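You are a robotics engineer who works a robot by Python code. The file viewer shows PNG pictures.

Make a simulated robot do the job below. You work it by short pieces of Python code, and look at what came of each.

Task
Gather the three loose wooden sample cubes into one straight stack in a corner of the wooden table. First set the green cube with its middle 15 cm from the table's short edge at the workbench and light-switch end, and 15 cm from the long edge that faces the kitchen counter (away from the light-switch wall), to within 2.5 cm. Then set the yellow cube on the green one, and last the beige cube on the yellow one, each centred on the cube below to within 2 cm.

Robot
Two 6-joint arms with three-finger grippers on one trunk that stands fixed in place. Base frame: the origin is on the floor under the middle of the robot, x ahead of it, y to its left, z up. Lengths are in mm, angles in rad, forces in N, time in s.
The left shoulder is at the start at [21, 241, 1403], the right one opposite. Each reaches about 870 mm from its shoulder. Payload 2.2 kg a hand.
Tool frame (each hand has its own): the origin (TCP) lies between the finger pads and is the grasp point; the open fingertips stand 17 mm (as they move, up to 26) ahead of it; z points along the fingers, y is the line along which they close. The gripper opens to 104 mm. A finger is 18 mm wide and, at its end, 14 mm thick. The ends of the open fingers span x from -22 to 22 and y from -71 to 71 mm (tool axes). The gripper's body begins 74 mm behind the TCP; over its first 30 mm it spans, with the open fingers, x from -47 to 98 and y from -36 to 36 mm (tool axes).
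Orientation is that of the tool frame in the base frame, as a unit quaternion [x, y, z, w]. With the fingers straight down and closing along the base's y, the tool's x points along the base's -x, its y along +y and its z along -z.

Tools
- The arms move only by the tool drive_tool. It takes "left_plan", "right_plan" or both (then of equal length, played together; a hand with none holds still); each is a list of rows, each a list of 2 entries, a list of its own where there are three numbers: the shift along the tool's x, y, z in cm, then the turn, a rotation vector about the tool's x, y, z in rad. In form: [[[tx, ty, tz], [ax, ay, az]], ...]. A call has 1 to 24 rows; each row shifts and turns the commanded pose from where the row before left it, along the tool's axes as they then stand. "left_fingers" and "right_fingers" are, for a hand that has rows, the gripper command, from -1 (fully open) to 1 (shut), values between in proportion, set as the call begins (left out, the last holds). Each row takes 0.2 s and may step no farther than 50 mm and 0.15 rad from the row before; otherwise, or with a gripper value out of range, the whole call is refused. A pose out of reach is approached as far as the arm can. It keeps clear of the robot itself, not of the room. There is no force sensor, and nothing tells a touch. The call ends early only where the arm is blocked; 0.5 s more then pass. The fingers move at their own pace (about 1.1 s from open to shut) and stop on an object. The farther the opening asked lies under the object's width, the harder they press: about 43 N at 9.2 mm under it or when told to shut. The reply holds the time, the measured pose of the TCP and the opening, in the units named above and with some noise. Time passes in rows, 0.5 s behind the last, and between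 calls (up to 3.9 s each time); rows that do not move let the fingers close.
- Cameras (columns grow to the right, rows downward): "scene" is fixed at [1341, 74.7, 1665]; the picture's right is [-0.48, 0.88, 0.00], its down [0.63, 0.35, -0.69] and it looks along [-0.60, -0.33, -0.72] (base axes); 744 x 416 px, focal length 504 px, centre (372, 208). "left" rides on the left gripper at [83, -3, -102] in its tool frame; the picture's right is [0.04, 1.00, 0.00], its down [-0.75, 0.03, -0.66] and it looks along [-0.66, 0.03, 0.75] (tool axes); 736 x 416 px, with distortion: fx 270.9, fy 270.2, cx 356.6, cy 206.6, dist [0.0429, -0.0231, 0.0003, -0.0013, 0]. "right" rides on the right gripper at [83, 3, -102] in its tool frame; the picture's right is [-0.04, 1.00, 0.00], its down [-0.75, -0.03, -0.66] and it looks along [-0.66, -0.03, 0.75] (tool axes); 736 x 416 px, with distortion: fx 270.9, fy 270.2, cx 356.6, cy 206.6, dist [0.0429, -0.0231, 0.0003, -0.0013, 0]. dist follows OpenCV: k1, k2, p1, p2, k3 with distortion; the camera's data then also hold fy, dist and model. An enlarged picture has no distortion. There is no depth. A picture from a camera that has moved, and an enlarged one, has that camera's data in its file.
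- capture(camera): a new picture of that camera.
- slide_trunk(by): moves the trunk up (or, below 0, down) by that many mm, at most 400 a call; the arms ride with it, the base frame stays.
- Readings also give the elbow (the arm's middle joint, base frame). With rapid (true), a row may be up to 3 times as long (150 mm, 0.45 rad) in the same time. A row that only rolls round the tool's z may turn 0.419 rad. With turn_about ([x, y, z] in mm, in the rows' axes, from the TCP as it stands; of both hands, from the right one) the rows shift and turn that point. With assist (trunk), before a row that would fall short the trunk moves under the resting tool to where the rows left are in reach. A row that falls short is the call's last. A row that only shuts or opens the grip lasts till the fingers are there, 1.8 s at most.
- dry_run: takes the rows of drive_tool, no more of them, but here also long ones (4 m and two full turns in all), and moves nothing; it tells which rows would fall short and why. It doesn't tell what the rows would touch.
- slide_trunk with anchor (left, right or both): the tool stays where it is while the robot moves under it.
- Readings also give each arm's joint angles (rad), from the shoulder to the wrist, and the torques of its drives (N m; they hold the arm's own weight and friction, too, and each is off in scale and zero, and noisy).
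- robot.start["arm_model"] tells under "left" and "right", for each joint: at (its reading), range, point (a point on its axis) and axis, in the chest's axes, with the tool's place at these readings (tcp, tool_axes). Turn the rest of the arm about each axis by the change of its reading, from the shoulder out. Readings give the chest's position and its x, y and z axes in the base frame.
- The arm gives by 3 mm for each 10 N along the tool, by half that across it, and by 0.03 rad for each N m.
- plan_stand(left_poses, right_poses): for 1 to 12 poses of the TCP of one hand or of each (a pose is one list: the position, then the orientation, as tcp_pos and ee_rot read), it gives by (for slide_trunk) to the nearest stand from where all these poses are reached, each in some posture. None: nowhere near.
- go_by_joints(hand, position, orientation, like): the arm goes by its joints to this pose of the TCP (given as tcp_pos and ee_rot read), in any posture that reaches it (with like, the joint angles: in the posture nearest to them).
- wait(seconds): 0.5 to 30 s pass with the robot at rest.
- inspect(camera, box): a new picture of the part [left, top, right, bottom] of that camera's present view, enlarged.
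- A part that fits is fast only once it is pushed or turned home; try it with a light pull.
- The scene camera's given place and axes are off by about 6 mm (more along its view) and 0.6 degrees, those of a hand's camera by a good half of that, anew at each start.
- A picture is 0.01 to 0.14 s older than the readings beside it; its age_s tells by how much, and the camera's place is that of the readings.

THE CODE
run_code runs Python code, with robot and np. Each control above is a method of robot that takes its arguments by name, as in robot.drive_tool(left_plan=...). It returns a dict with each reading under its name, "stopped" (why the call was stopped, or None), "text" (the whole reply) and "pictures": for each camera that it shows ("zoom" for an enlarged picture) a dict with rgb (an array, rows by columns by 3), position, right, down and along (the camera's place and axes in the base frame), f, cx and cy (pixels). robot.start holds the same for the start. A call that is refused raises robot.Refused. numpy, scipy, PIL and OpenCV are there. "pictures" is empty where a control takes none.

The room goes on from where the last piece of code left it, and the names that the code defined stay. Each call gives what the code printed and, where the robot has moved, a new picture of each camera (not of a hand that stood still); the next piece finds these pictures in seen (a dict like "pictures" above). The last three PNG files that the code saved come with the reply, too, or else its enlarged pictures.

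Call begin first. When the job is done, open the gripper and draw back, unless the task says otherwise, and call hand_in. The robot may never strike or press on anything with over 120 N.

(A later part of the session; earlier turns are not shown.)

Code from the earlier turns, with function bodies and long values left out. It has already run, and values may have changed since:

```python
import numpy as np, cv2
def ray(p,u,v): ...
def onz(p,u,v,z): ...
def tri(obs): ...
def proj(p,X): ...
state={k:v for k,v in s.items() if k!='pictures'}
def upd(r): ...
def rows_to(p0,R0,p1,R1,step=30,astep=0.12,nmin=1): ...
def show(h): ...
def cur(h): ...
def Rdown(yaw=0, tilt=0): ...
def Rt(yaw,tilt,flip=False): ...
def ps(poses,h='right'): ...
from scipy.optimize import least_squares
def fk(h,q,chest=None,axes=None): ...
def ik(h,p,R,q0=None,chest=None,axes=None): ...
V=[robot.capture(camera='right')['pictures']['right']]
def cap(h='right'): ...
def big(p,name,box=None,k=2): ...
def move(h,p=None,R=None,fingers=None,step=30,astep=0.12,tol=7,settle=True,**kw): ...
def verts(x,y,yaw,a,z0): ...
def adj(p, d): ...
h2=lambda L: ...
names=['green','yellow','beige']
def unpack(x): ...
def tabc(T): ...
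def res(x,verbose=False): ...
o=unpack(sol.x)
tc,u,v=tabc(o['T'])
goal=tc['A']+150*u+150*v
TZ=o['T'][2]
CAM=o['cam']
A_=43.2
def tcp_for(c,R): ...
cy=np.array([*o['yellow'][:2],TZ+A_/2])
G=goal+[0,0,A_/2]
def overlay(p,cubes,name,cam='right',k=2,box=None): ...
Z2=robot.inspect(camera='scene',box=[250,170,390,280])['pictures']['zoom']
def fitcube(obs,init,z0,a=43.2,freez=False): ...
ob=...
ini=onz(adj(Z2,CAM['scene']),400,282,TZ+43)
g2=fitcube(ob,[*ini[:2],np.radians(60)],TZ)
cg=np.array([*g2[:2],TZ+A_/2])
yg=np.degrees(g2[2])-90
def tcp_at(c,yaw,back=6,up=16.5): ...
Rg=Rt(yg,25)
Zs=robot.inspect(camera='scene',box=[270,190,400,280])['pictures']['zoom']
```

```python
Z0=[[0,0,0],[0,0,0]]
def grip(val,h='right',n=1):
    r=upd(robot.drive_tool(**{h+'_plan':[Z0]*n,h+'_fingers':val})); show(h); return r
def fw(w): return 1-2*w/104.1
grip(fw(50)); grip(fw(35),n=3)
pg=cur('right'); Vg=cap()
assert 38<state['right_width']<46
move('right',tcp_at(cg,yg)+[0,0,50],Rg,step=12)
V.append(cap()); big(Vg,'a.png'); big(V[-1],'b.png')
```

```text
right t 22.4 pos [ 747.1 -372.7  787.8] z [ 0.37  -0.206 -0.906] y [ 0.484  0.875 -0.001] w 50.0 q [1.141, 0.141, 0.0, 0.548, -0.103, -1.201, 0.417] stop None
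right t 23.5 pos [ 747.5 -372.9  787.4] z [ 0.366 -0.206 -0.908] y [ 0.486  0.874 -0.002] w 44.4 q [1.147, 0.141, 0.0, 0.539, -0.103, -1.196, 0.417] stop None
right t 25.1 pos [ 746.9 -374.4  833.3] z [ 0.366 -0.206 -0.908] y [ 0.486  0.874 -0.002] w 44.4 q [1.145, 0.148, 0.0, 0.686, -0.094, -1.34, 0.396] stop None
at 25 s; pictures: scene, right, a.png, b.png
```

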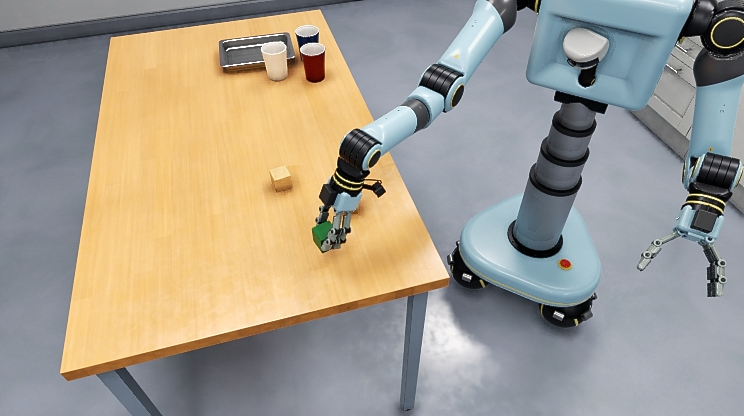

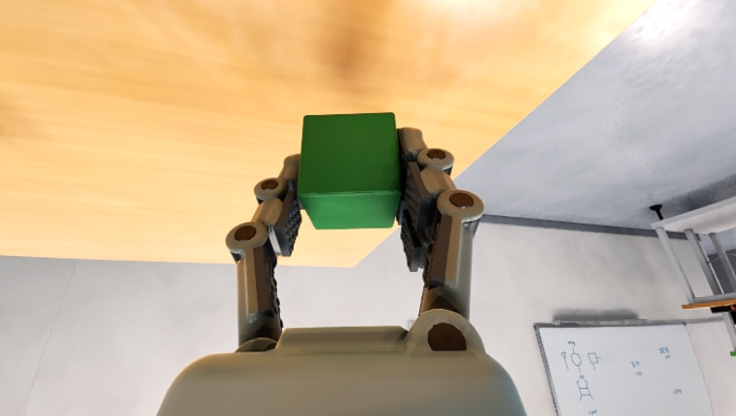

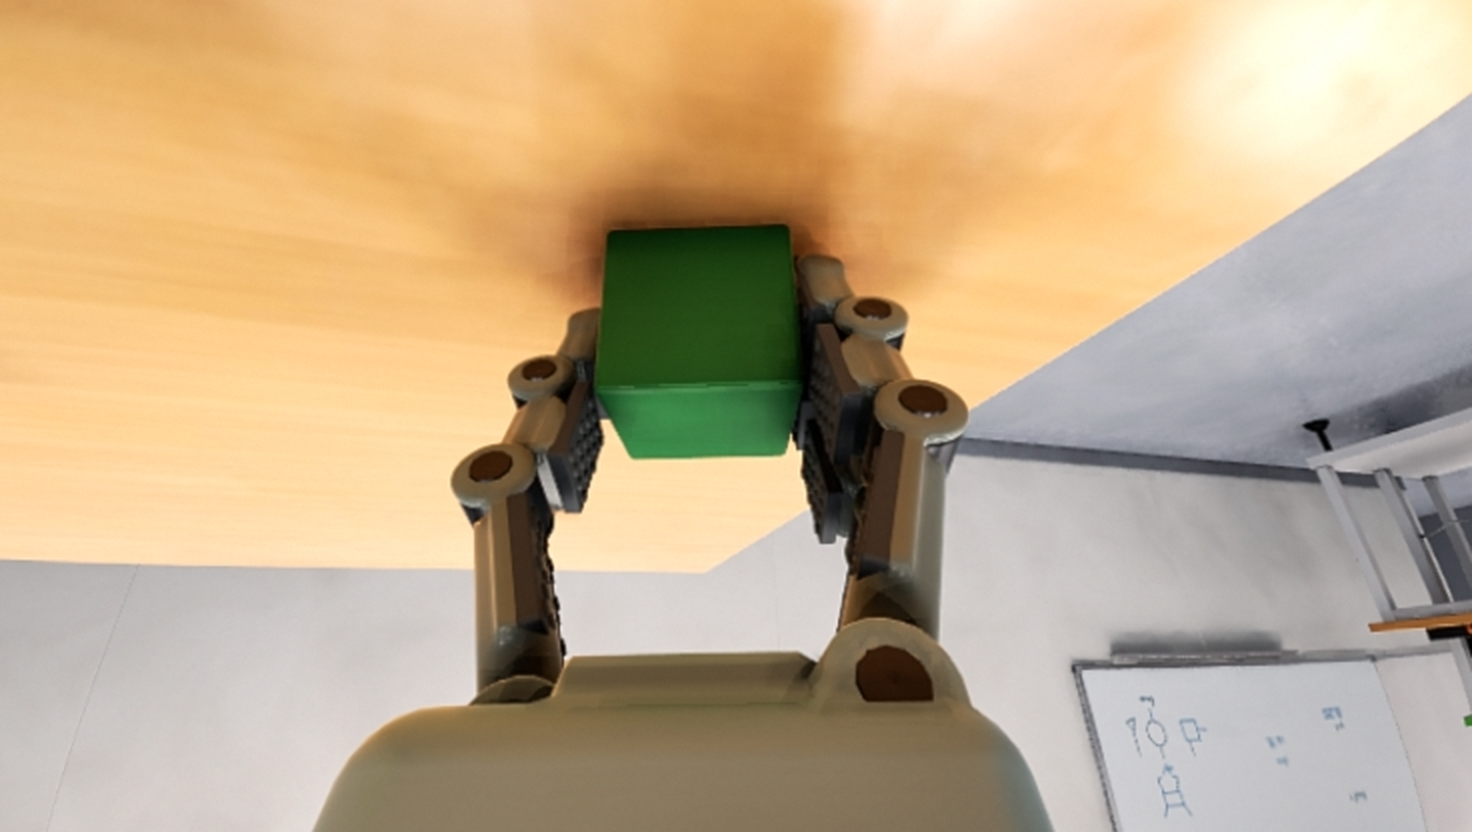

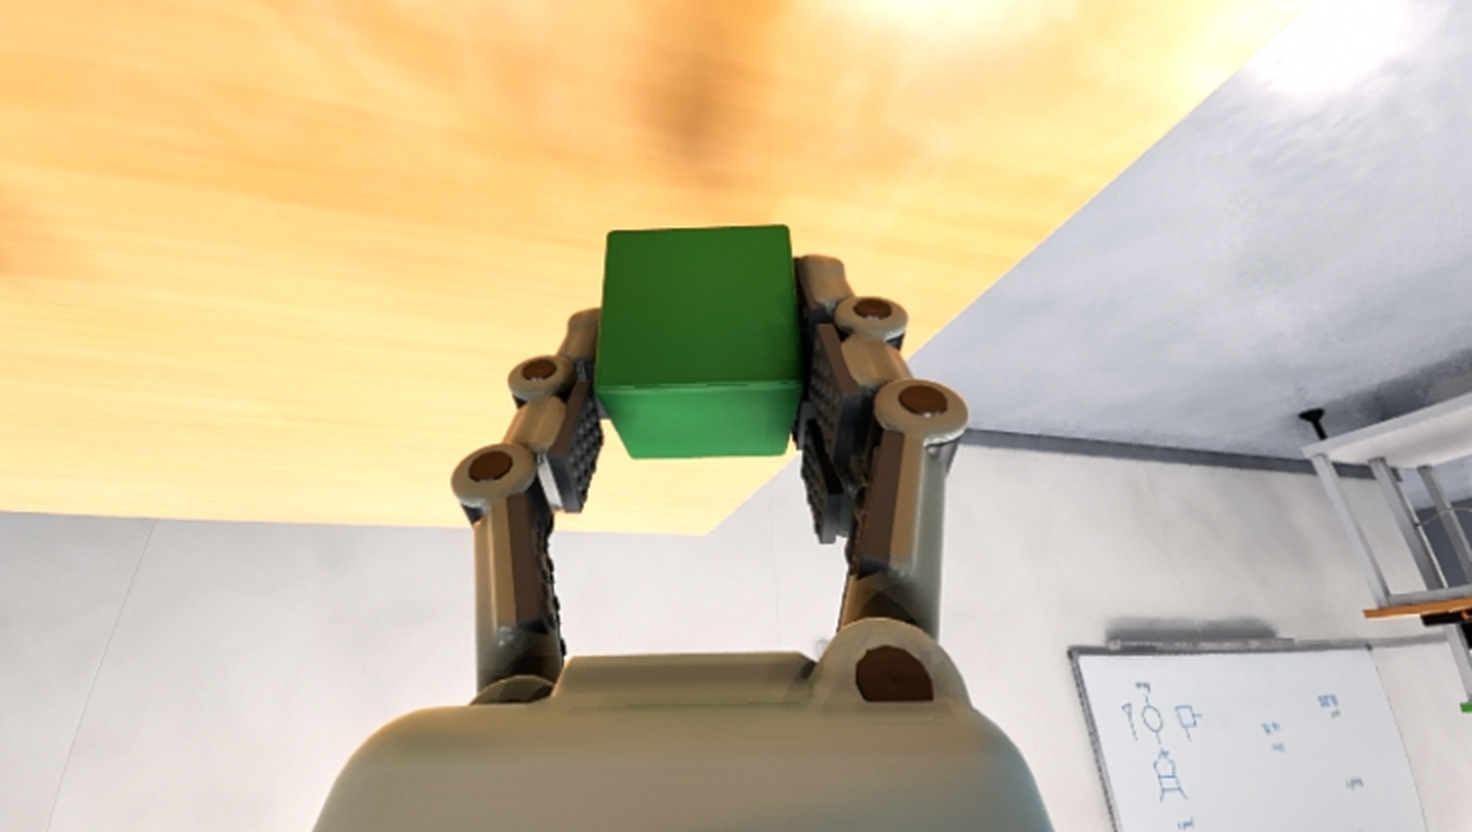

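```python
YT=np.degrees(o['T'][3])
RG=Rt(YT,25)
move('right',tcp_at(cg,yg)+[0,0,75],Rg,step=15)
move('right',tcp_at(G,YT)+[0,0,70],RG,step=18,astep=.07)
upd(robot.wait(seconds=0.5))
V.append(cap())
edge=np.array([tc['A']+t*u for t in range(0,801,50)]+[tc['A']+t*v for t in range(0,401,50)])
overlay(V[-1],[edge[:17],verts(*goal[:2],o['T'][3],A_,TZ)],'a.png')
Zs=robot.inspect(camera='scene',box=[260,150,470,310])['pictures']['zoom']; overlay(Zs,[edge,verts(*goal[:2],o['T'][3],A_,TZ)]+[verts(*o[n],TZ) for n in names[1:]],'b.png',cam='scene')
```

```text
right t 25.8 pos [ 746.6 -373.4  862. ] z [ 0.379 -0.209 -0.902] y [0.486 0.874 0.002] w 44.4 q [1.15, 0.148, 0.0, 0.763, -0.094, -1.412, 0.389] stop None
right t 27.5 pos [ 669.1 -318.6  855.5] z [ 0.302 -0.294 -0.907] y [0.7   0.715 0.001] w 44.4 q [0.892, 0.033, 0.0, 1.262, -0.272, -1.728, 0.665] stop None
at 28 s; pictures: scene, right, a.png, b.png
```

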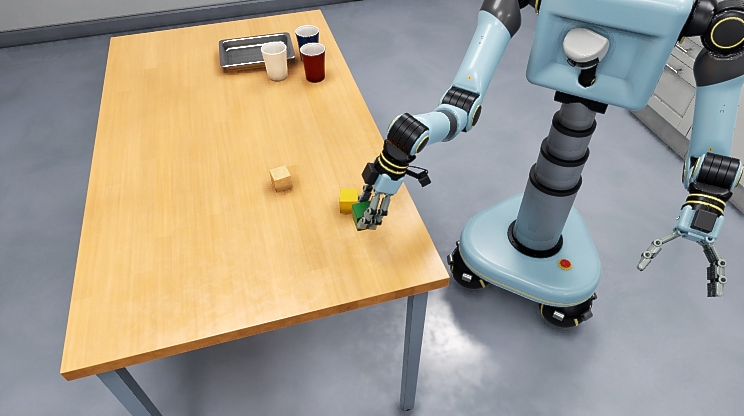

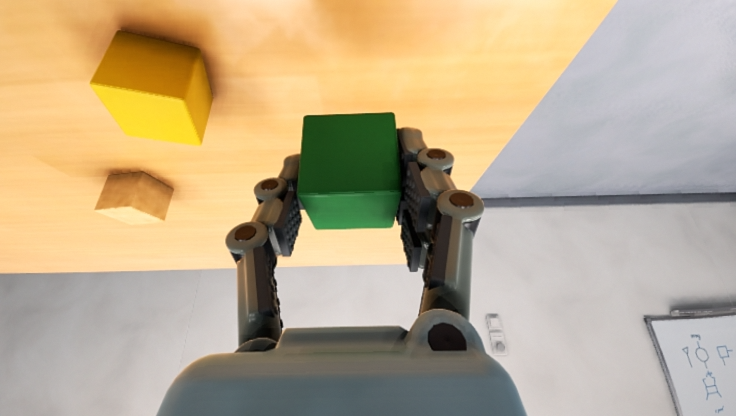

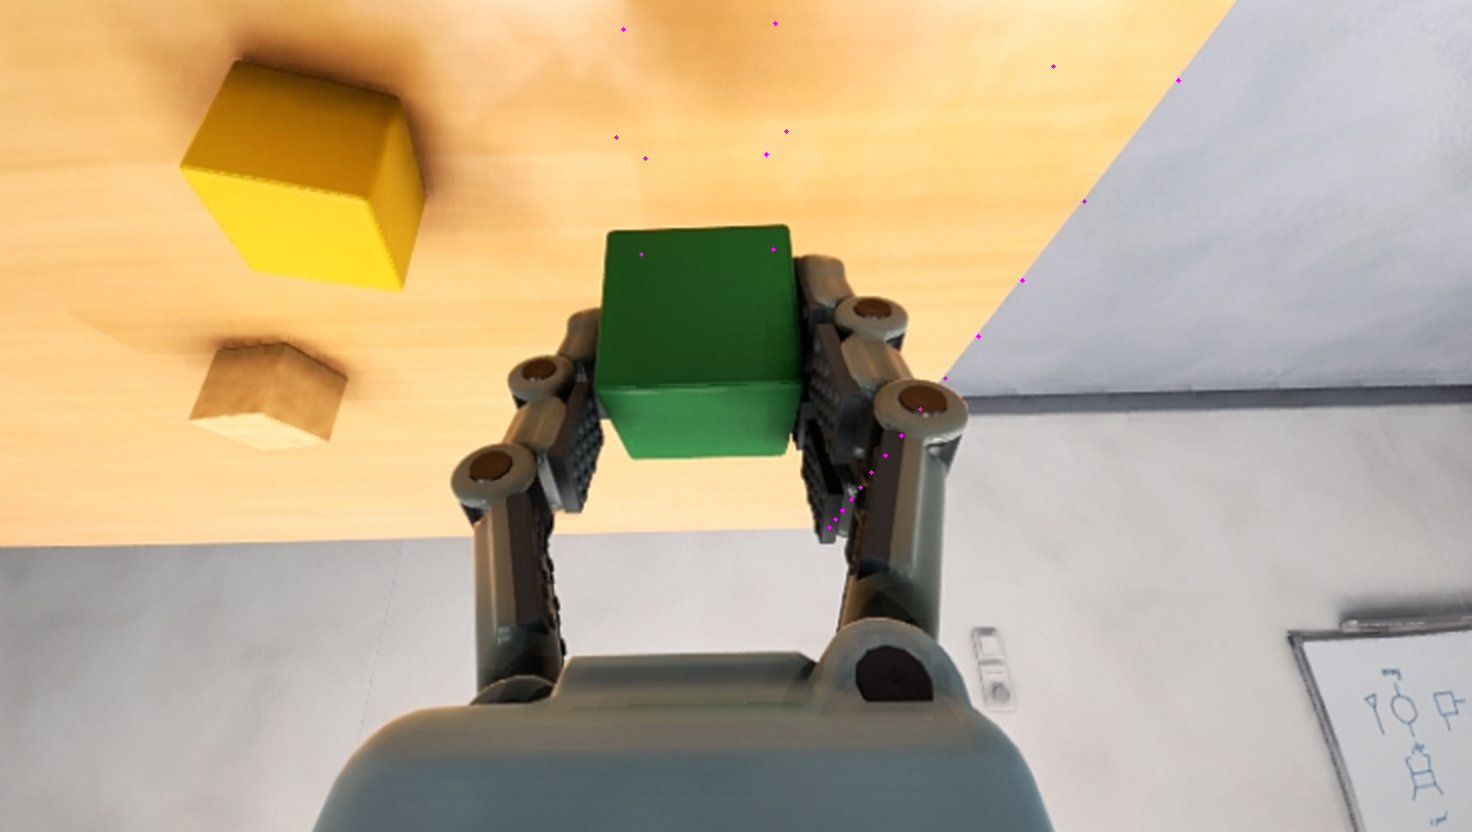

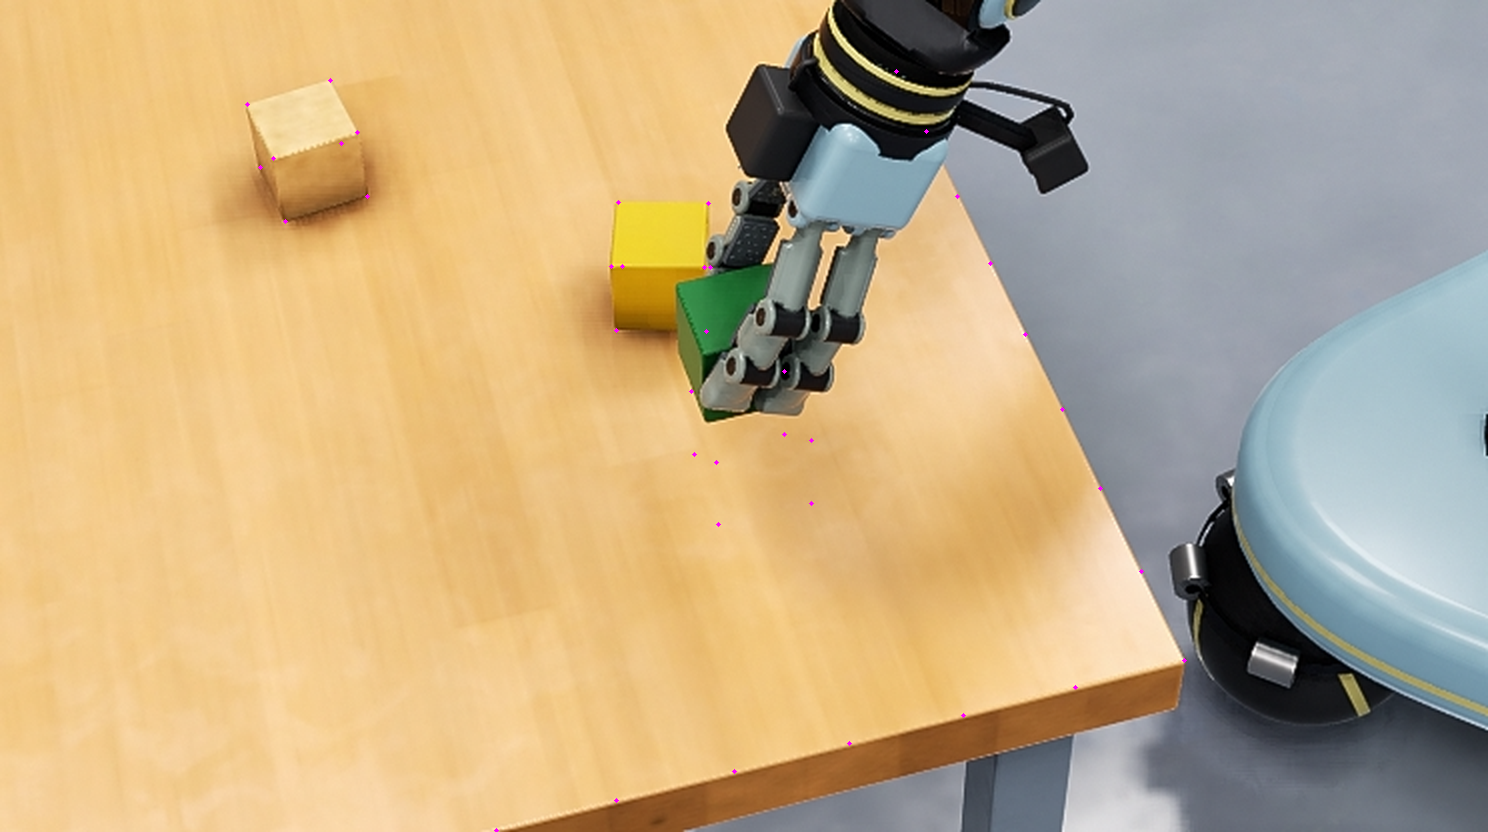

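```python
pG=tcp_at(G,YT); pG[2]=786.3
move('right',pG+[0,0,10],RG,step=15)
move('right',pG,RG,step=4)
upd(robot.wait(seconds=0.5)); show('right'); print(state['right_joint torques'])
V.append(cap()); big(V[-1],'a.png')
Zs=robot.inspect(camera='scene',box=[310,190,430,270])['pictures']['zoom']; overlay(Zs,[verts(*goal[:2],o['T'][3],A_,TZ)],'b.png',cam='scene')
```

```text
right t 29.2 pos [ 667.7 -315.9  796.5] z [ 0.3   -0.297 -0.907] y [0.704 0.71  0.001] w 44.4 q [0.824, 0.024, 0.0, 1.19, -0.281, -1.599, 0.714] stop None
right t 30.0 pos [ 669.4 -318.8  786.2] z [ 0.3   -0.295 -0.907] y [ 0.698  0.716 -0.002] w 44.4 q [0.82, 0.028, 0.0, 1.166, -0.272, -1.571, 0.712] stop None
right t 30.5 pos [ 669.4 -318.9  786.2] z [ 0.3   -0.295 -0.907] y [ 0.698  0.716 -0.002] w 44.4 q [0.819, 0.03, 0.0, 1.168, -0.272, -1.571, 0.712] stop None
[18.69, 0.55, 0.43, 9.69, -0.37, 0.37, -0.01]
at 31 s; pictures: scene, right, a.png, b.png
```

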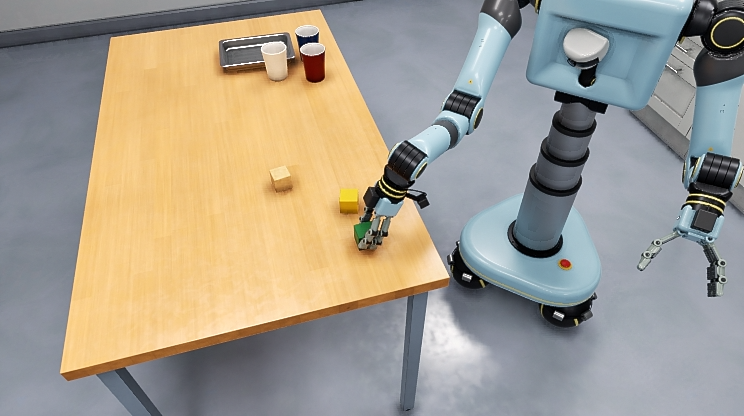

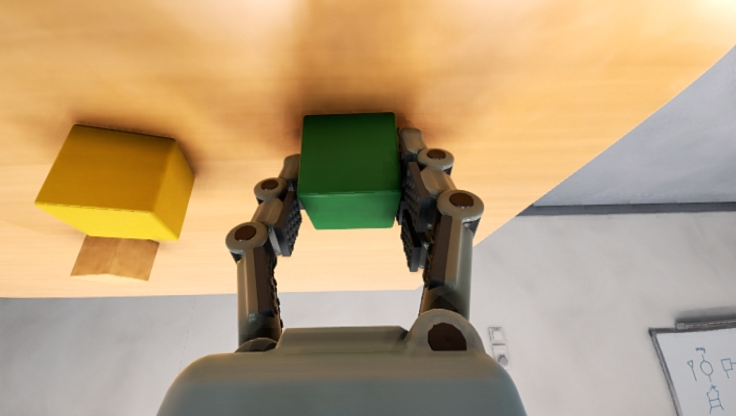

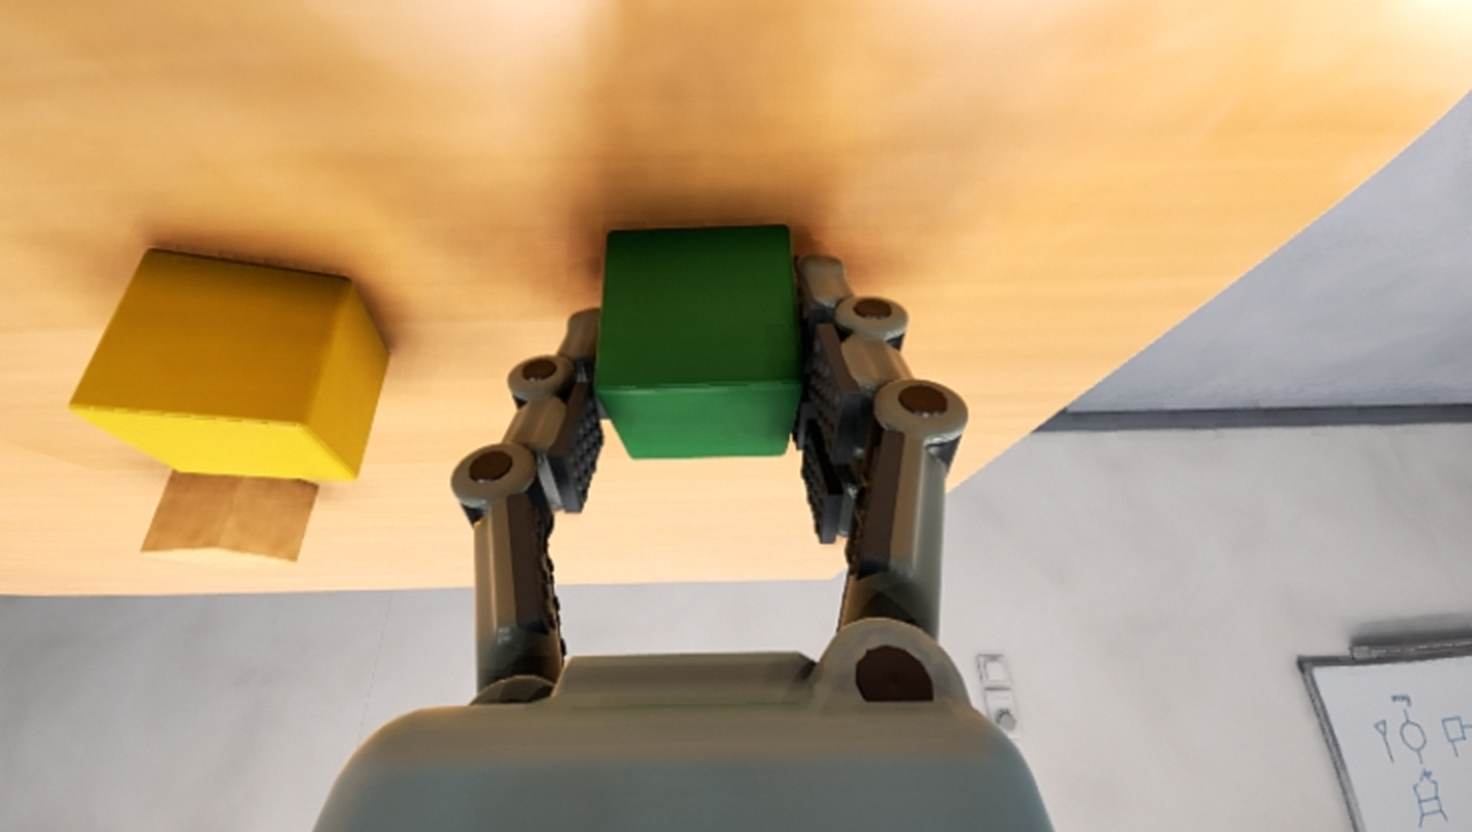

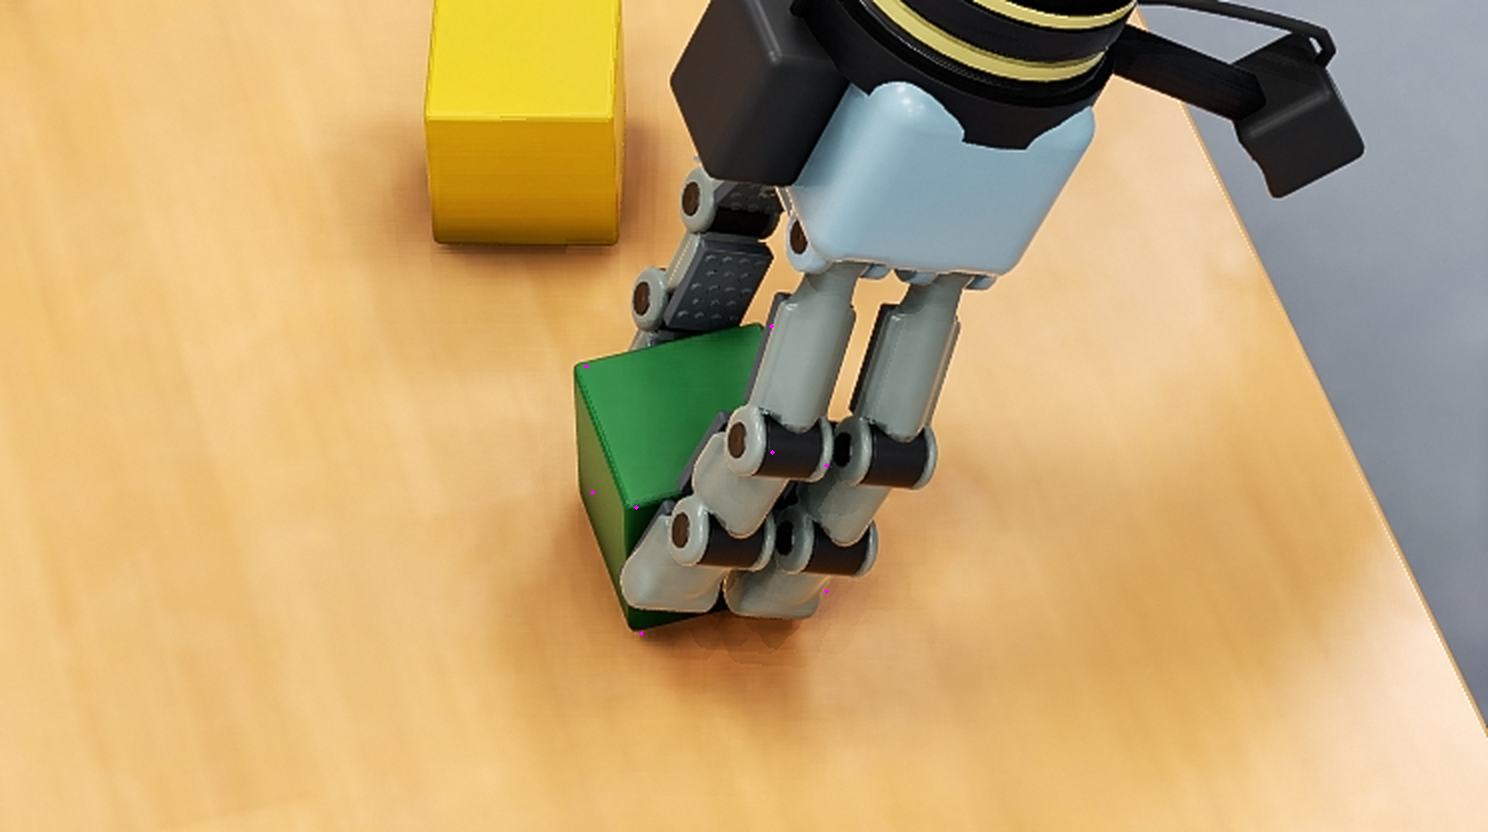

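```python
grip(fw(52)); grip(fw(76))
Vr=cap()
move('right',pG+[0,0,90],RG,step=15)
yy=np.degrees(o['yellow'][2])
for yw in (yy,yy-90):
  for t in (18,22):
    for dz in (0,80,110):
        R=Rt(yw,t); q,e,pts=ik('right',tcp_at(cy,yw)+[0,0,dz],R); print(round(yw),t,dz,q,round(e,1),pts[3])
Ry=Rt(yy,20)
move('right',tcp_at(cy,yy)+[0,0,85],Ry,step=20,astep=.1)
upd(robot.wait(seconds=0.5))
GV=verts(*goal[:2],o['T'][3],A_,TZ)
V.append(cap()); overlay(V[-1],[GV,verts(*o['yellow'],TZ)],'a.png')
Zs=robot.inspect(camera='scene',box=[260,150,470,310])['pictures']['zoom']; overlay(Zs,[edge,GV]+[verts(*o[n],TZ) for n in names[1:]],'b.png',cam='scene')
```

```text
right t 31.2 pos [ 668.6 -317.8  785.8] z [ 0.3   -0.295 -0.907] y [ 0.698  0.716 -0.002] w 52.1 q [0.82, 0.03, 0.0, 1.164, -0.272, -1.569, 0.712] stop None
right t 31.8 pos [ 668.4 -318.2  785.6] z [ 0.3   -0.295 -0.907] y [ 0.698  0.716 -0.002] w 75.5 q [0.819, 0.03, 0.0, 1.166, -0.272, -1.569, 0.712] stop None
right t 33.6 pos [ 667.8 -317.4  877.2] z [ 0.301 -0.296 -0.906] y [ 0.702  0.712 -0.   ] w 75.5 q [0.918, 0.03, 0.0, 1.286, -0.283, -1.778, 0.656] stop None
28 18 0 [ 0.643  0.494  0.     1.357  0.621 -1.667 -0.552] 0.0 [ 227.81  -403.52   901.517]
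28 18 80 [ 0.745  0.531  0.     1.447  0.66  -1.843 -0.489] 0.0 [ 247.714 -414.393  926.371]
28 18 110 [ 0.795  0.538  0.     1.464  0.67  -1.907 -0.472] 0.0 [ 257.431 -416.687  937.899]
28 22 0 [ 0.599  0.526  0.     1.394  0.693 -1.597 -0.539] 0.0 [ 214.53  -412.971  898.334]
28 22 80 [ 0.7    0.568  0.     1.486  0.736 -1.77  -0.465] 0.0 [ 234.054 -425.305  922.984]
28 22 110 [ 0.751  0.577  0.     1.505  0.748 -1.833 -0.444] 0.0 [ 243.783 -428.023  934.202]
-62 18 0 [ 0.704  0.258  0.     1.362 -0.046 -1.805  0.941] 0.0 [ 259.127 -328.38   888.791]
-62 18 80 [ 0.806  0.276  0.     1.451 -0.045 -1.992  0.9  ] 0.0 [ 282.923 -334.26   913.356]
-62 18 110 [ 0.839  0.282  0.     1.472 -0.048 -2.007  0.886] 10.9 [ 289.993 -336.276  921.817]
-62 22 0 [ 0.676  0.236  0.     1.399 -0.122 -1.775  0.938] 0.0 [ 253.081 -320.842  881.358]
-62 22 80 [ 0.779  0.253  0.     1.492 -0.123 -1.962  0.886] 0.0 [ 277.856 -326.609  905.285]
-62 22 110 [ 0.821  0.257  0.     1.512 -0.131 -2.007  0.865] 4.2 [ 287.482 -327.868  915.647]
right t 36.5 pos [ 587.8 -418.   870.6] z [ 0.304  0.166 -0.938] y [-0.466  0.885  0.006] w 75.5 q [0.73, 0.552, 0.0, 1.473, 0.709, -1.815, -0.469] stop None
at 37 s; pictures: scene, right, a.png, b.png
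```

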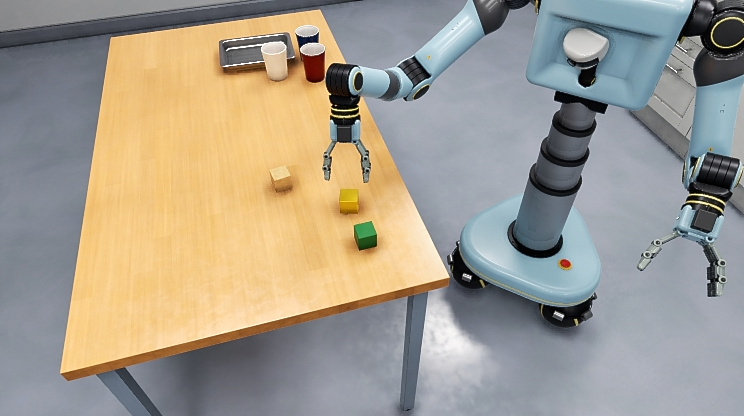

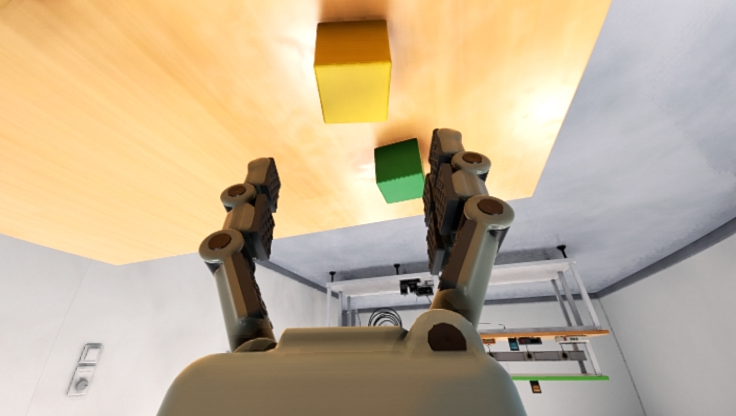

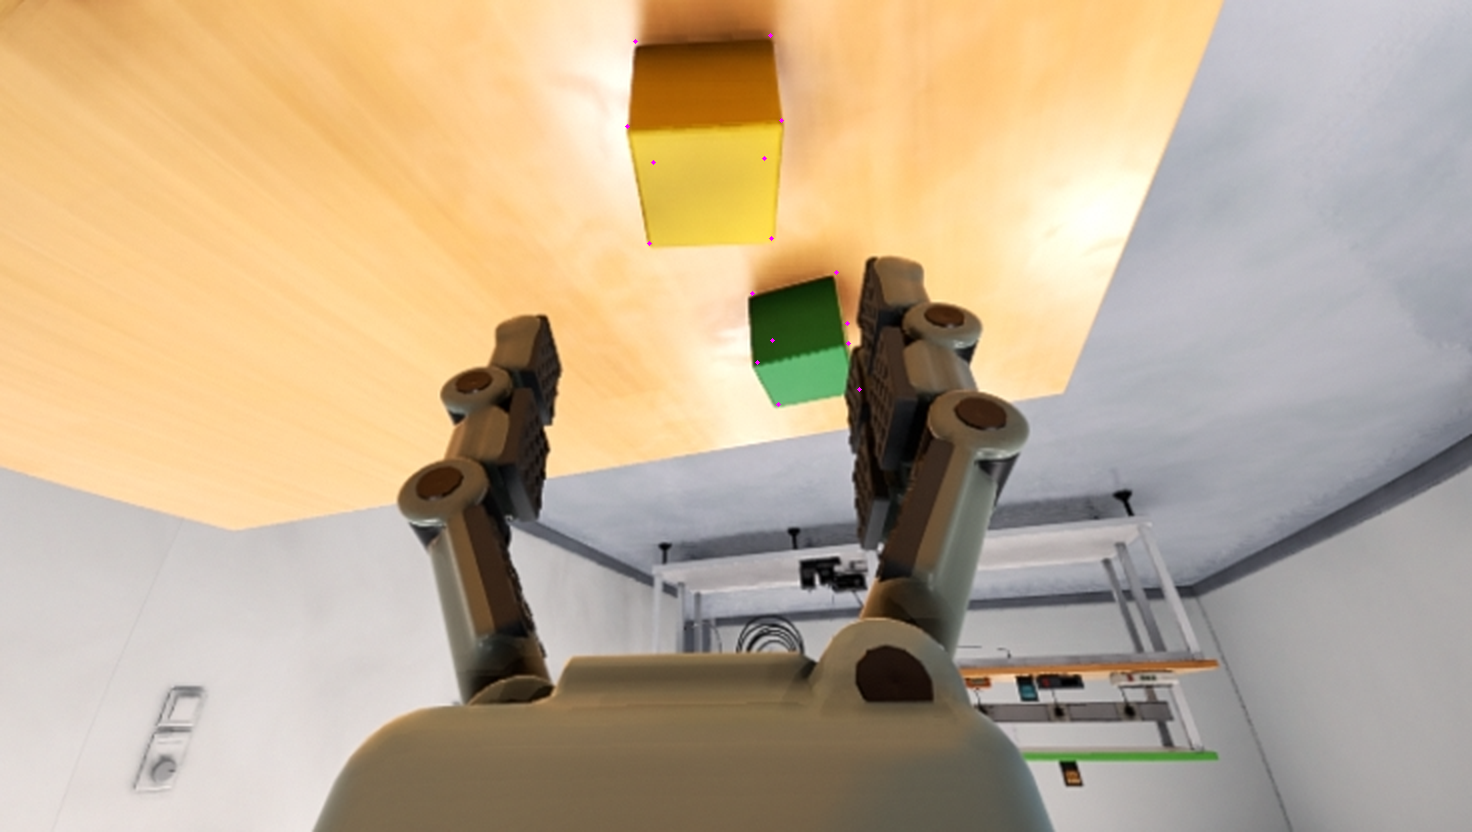

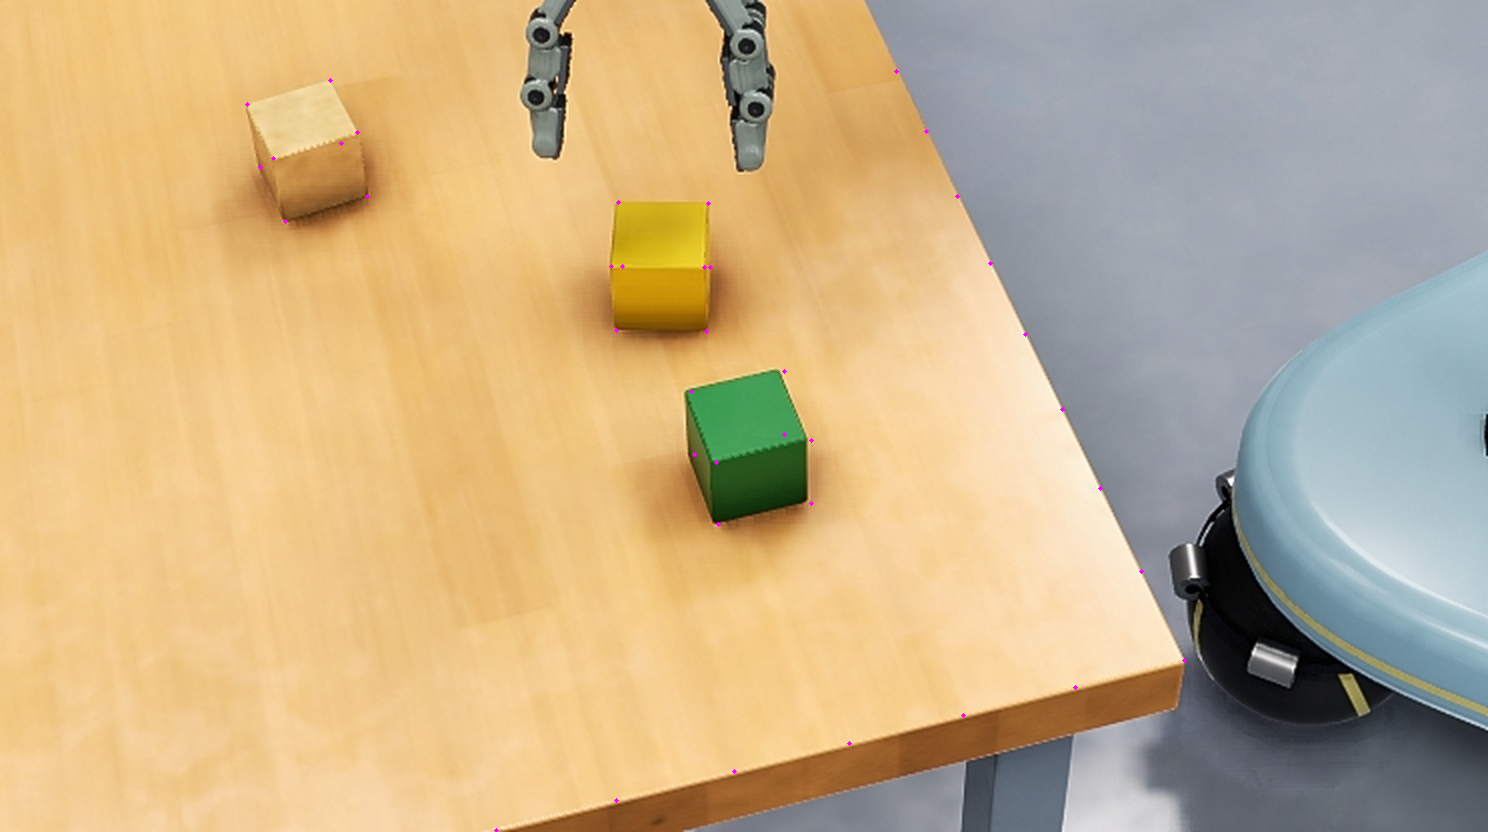

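```python
gp=fitcube([('scene',Zs,h2([(685,391),(779,369),(806,439),(711,461),(714,523),(807,501)]))],[*goal[:2],o['T'][3]],TZ)
py=tcp_at(cy,yy,back=5)
move('right',py+[0,0,12],Ry,step=15)
move('right',py,Ry,step=6)
V.append(cap()); overlay(V[-1],[GV,verts(*o['yellow'],TZ)],'a.png'); print(py)
```

```text
fit [ 673.218 -324.189   -0.768] yaw -44.02803986430561 rms 0.14220734499309043
right t 38.5 pos [ 590.  -419.4  798.5] z [ 0.304  0.158 -0.94 ] y [-0.465  0.885 -0.001] w 75.5 q [0.639, 0.517, 0.0, 1.391, 0.66, -1.662, -0.534] stop None
right t 39.4 pos [ 589.  -418.4  785.5] z [ 0.302  0.158 -0.94 ] y [-0.465  0.885 -0.001] w 75.5 q [0.621, 0.508, 0.0, 1.377, 0.653, -1.632, -0.543] stop None
[ 589.637 -418.401  785.868]
at 39 s; pictures: scene, right, a.png
```

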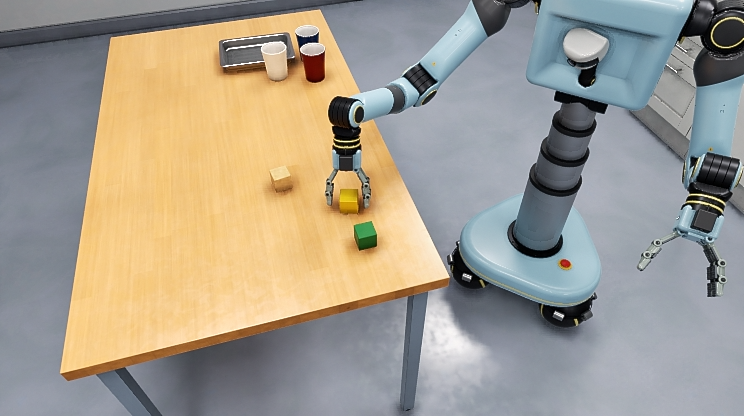

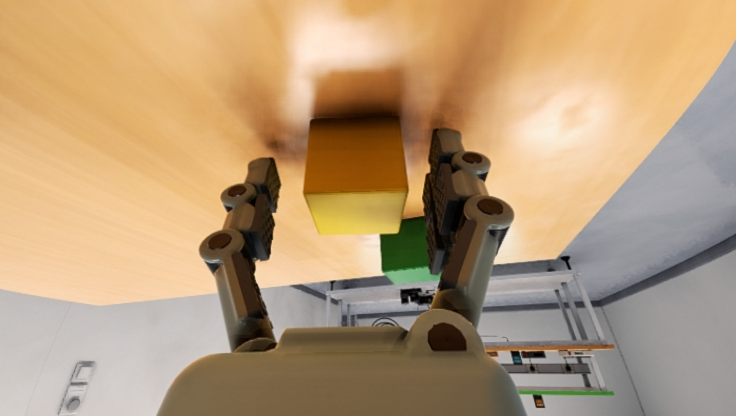

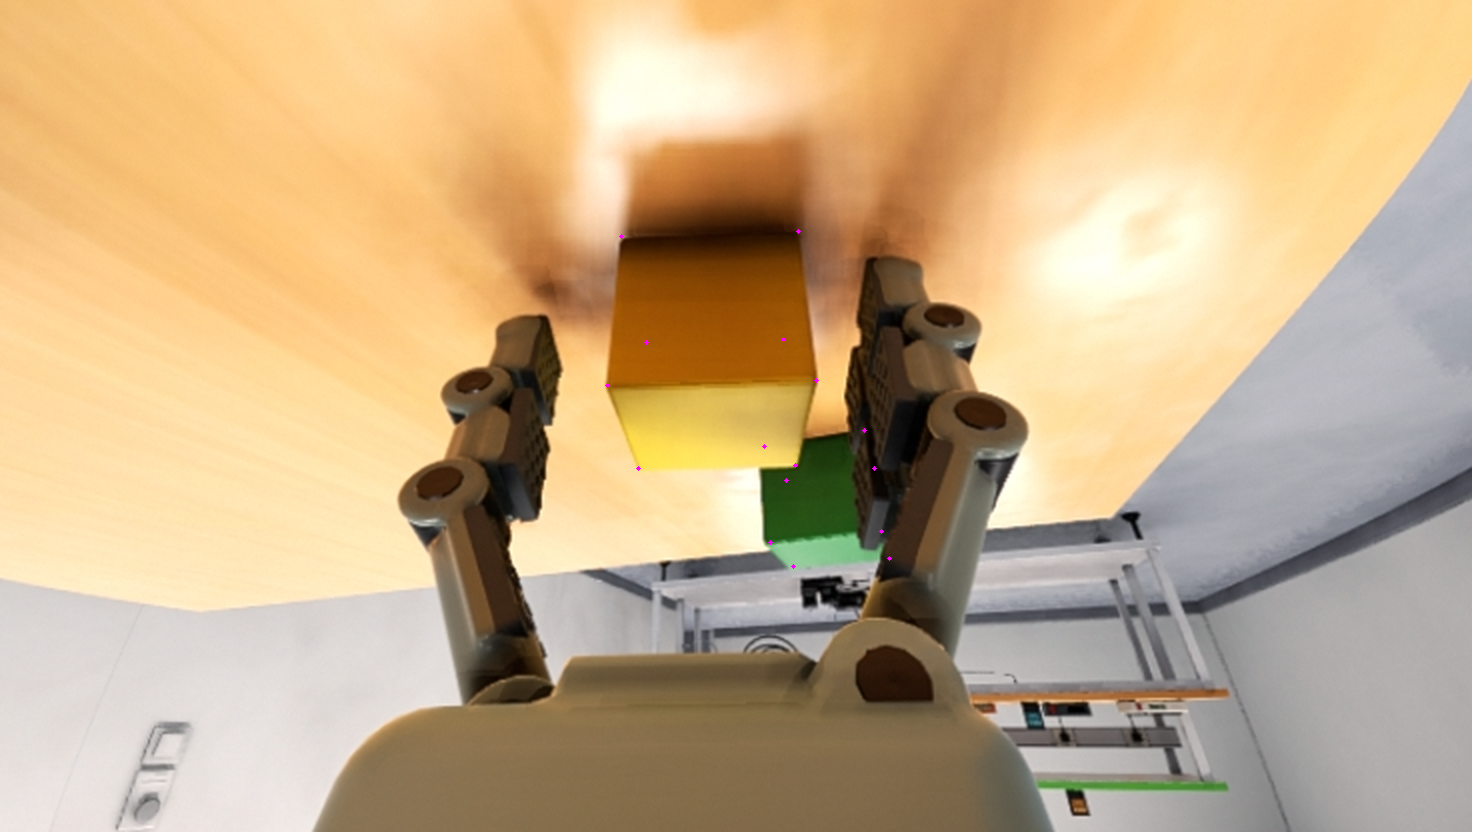

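```python
grip(fw(50)); grip(fw(35),n=3)
pyg=cur('right'); Vy=cap()
assert 41<state['right_width']<46.5
move('right',py+[0,0,85],Ry,step=14)
assert 41<state['right_width']<46.5
RY=Rt(YT,20)
pY=tcp_at(G,YT,back=5)+[.3,-1,0]; pY[2]=pyg[0][2]+44.5
move('right',pY+[0,0,35],RY,step=14,astep=.08)
upd(robot.wait(seconds=0.5))
GV=verts(*gp,A_,TZ); YV=verts(*gp,A_,TZ+44.5)
V.append(cap()); overlay(V[-1],[GV],'a.png')
Zs=robot.inspect(camera='scene',box=[300,170,440,270])['pictures']['zoom']; overlay(Zs,[GV,verts(*gp,A_,TZ+44.5+35)],'b.png',cam='scene')
```

```text
right t 40.2 pos [ 590.5 -418.3  784.9] z [ 0.3    0.157 -0.941] y [-0.465  0.885 -0.   ] w 50.1 q [0.623, 0.506, 0.0, 1.374, 0.653, -1.632, -0.545] stop None
right t 41.4 pos [ 590.9 -418.3  785.3] z [ 0.3    0.157 -0.941] y [-0.465  0.885 -0.   ] w 44.5 q [0.625, 0.506, 0.0, 1.374, 0.651, -1.634, -0.545] stop None
right t 43.2 pos [ 588.8 -416.7  870.3] z [ 0.302  0.158 -0.94 ] y [-0.465  0.885 -0.001] w 44.5 q [0.73, 0.55, 0.0, 1.478, 0.698, -1.822, -0.468] stop None
right t 47.0 pos [ 669.2 -319.9  864.7] z [ 0.251 -0.236 -0.939] y [0.697 0.717 0.006] w 44.5 q [0.948, 0.059, 0.0, 1.208, -0.195, -1.791, 0.663] stop None
at 47 s; pictures: scene, right, a.png, b.png
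```

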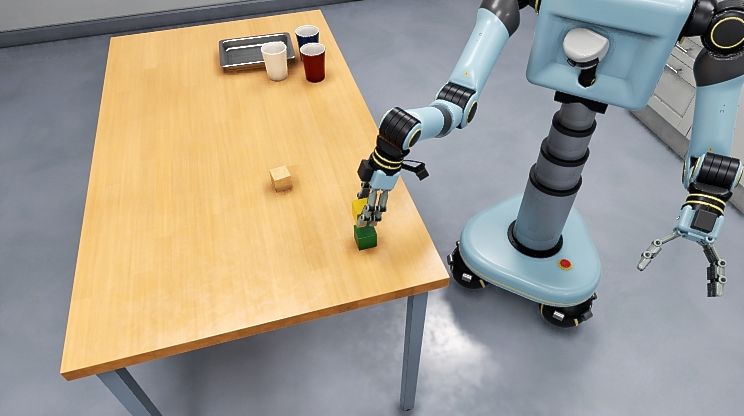

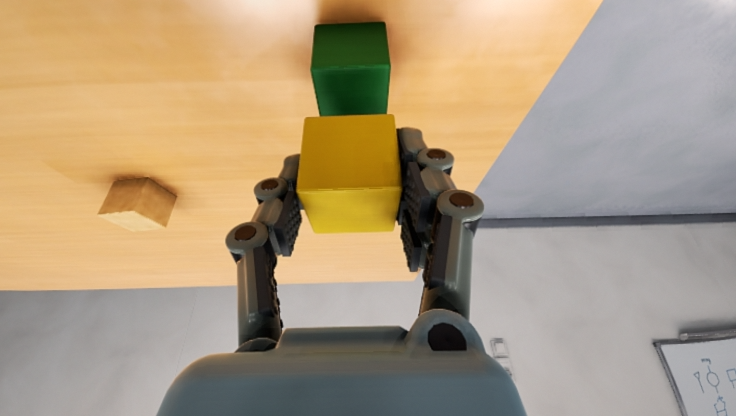

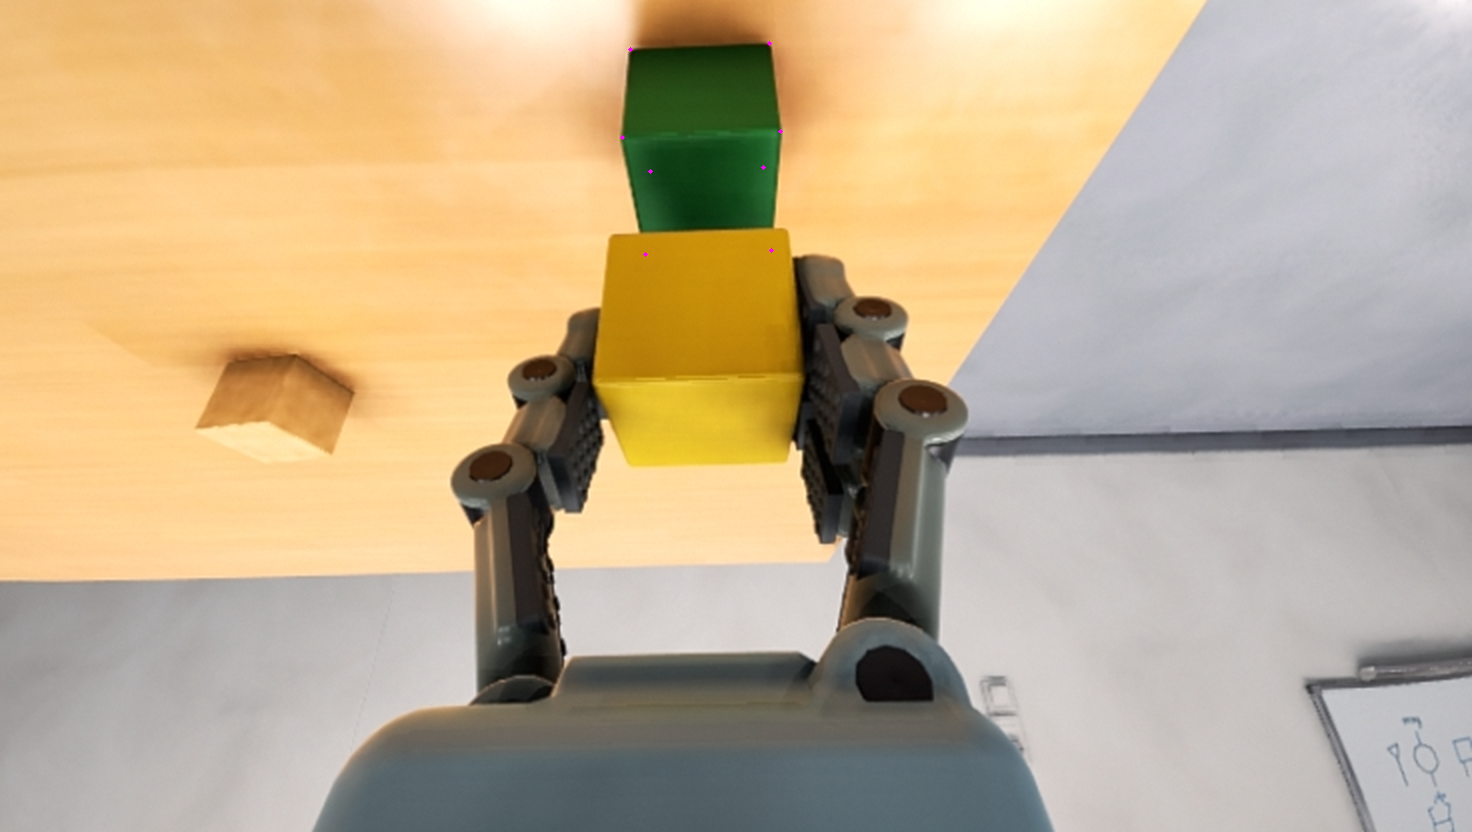

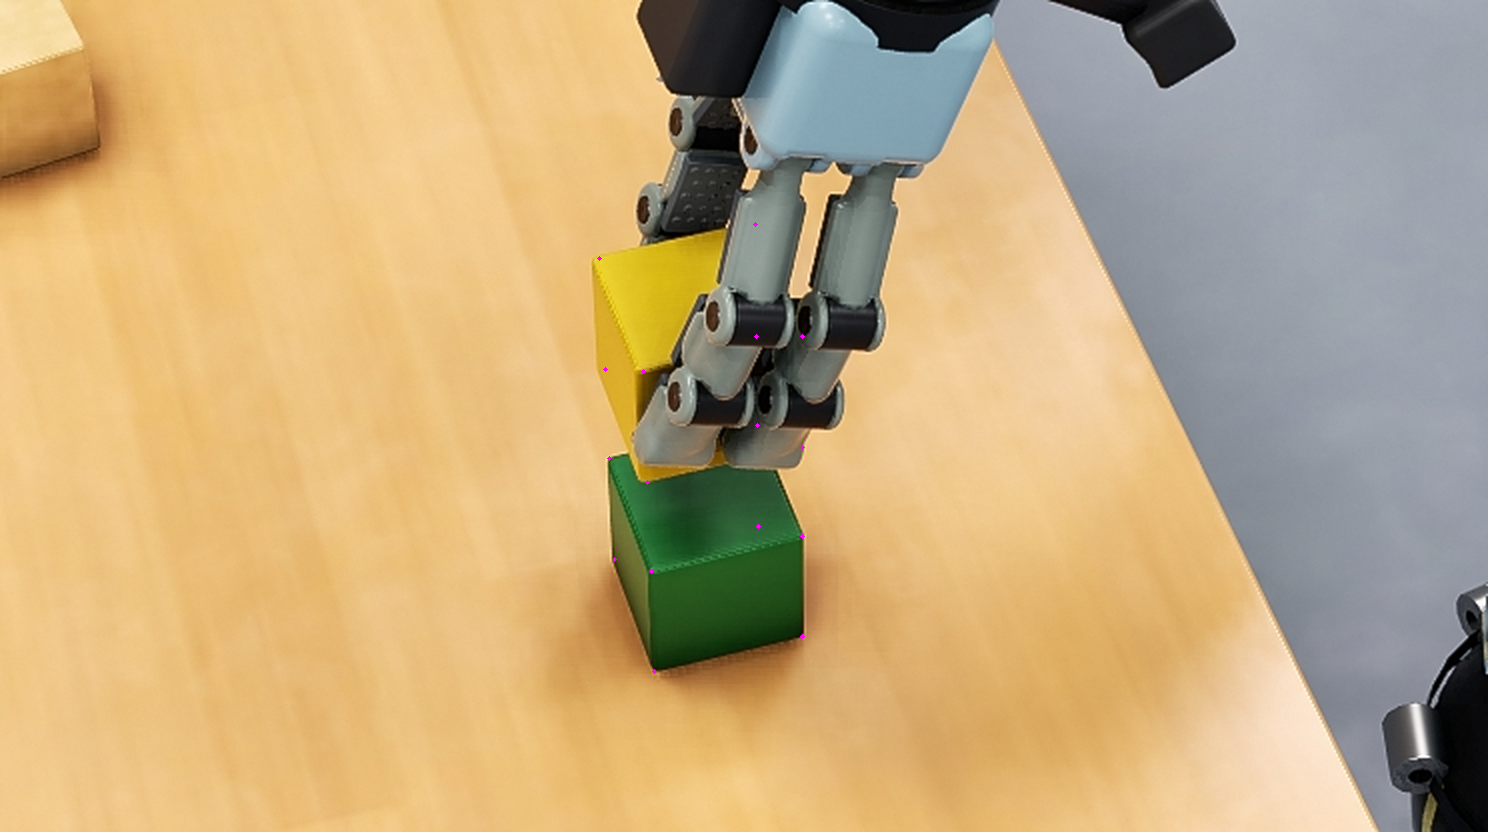

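```python
pY=pY+[-.5,.8,0]
move('right',pY+[0,0,8],RY,step=10)
move('right',pY+[0,0,-0.3],RY,step=3)
upd(robot.wait(seconds=0.5)); show('right'); print(pY,state['right_joint torques'])
V.append(cap()); big(V[-1],'a.png')
Zs=robot.inspect(camera='scene',box=[310,190,430,260])['pictures']['zoom']; overlay(Zs,[GV,YV],'b.png',cam='scene')
```

```text
right t 48.4 pos [ 670.  -318.5  838.9] z [ 0.241 -0.243 -0.94 ] y [ 0.702  0.712 -0.005] w 44.5 q [0.925, 0.051, 0.0, 1.164, -0.206, -1.737, 0.684] stop None
right t 49.8 pos [ 668.  -319.3  830.8] z [ 0.24  -0.243 -0.94 ] y [ 0.709  0.706 -0.001] w 44.5 q [0.908, 0.056, 0.0, 1.168, -0.201, -1.724, 0.695] stop None
right t 50.3 pos [ 668.  -319.1  830.8] z [ 0.241 -0.243 -0.94 ] y [ 0.707  0.707 -0.001] w 44.5 q [0.908, 0.054, 0.0, 1.169, -0.202, -1.723, 0.693] stop None
[ 669.027 -318.543  829.8  ] [18.45, 0.12, 0.45, 8.54, 0.12, 0.19, -0.01]
at 50 s; pictures: scene, right, a.png, b.png
```

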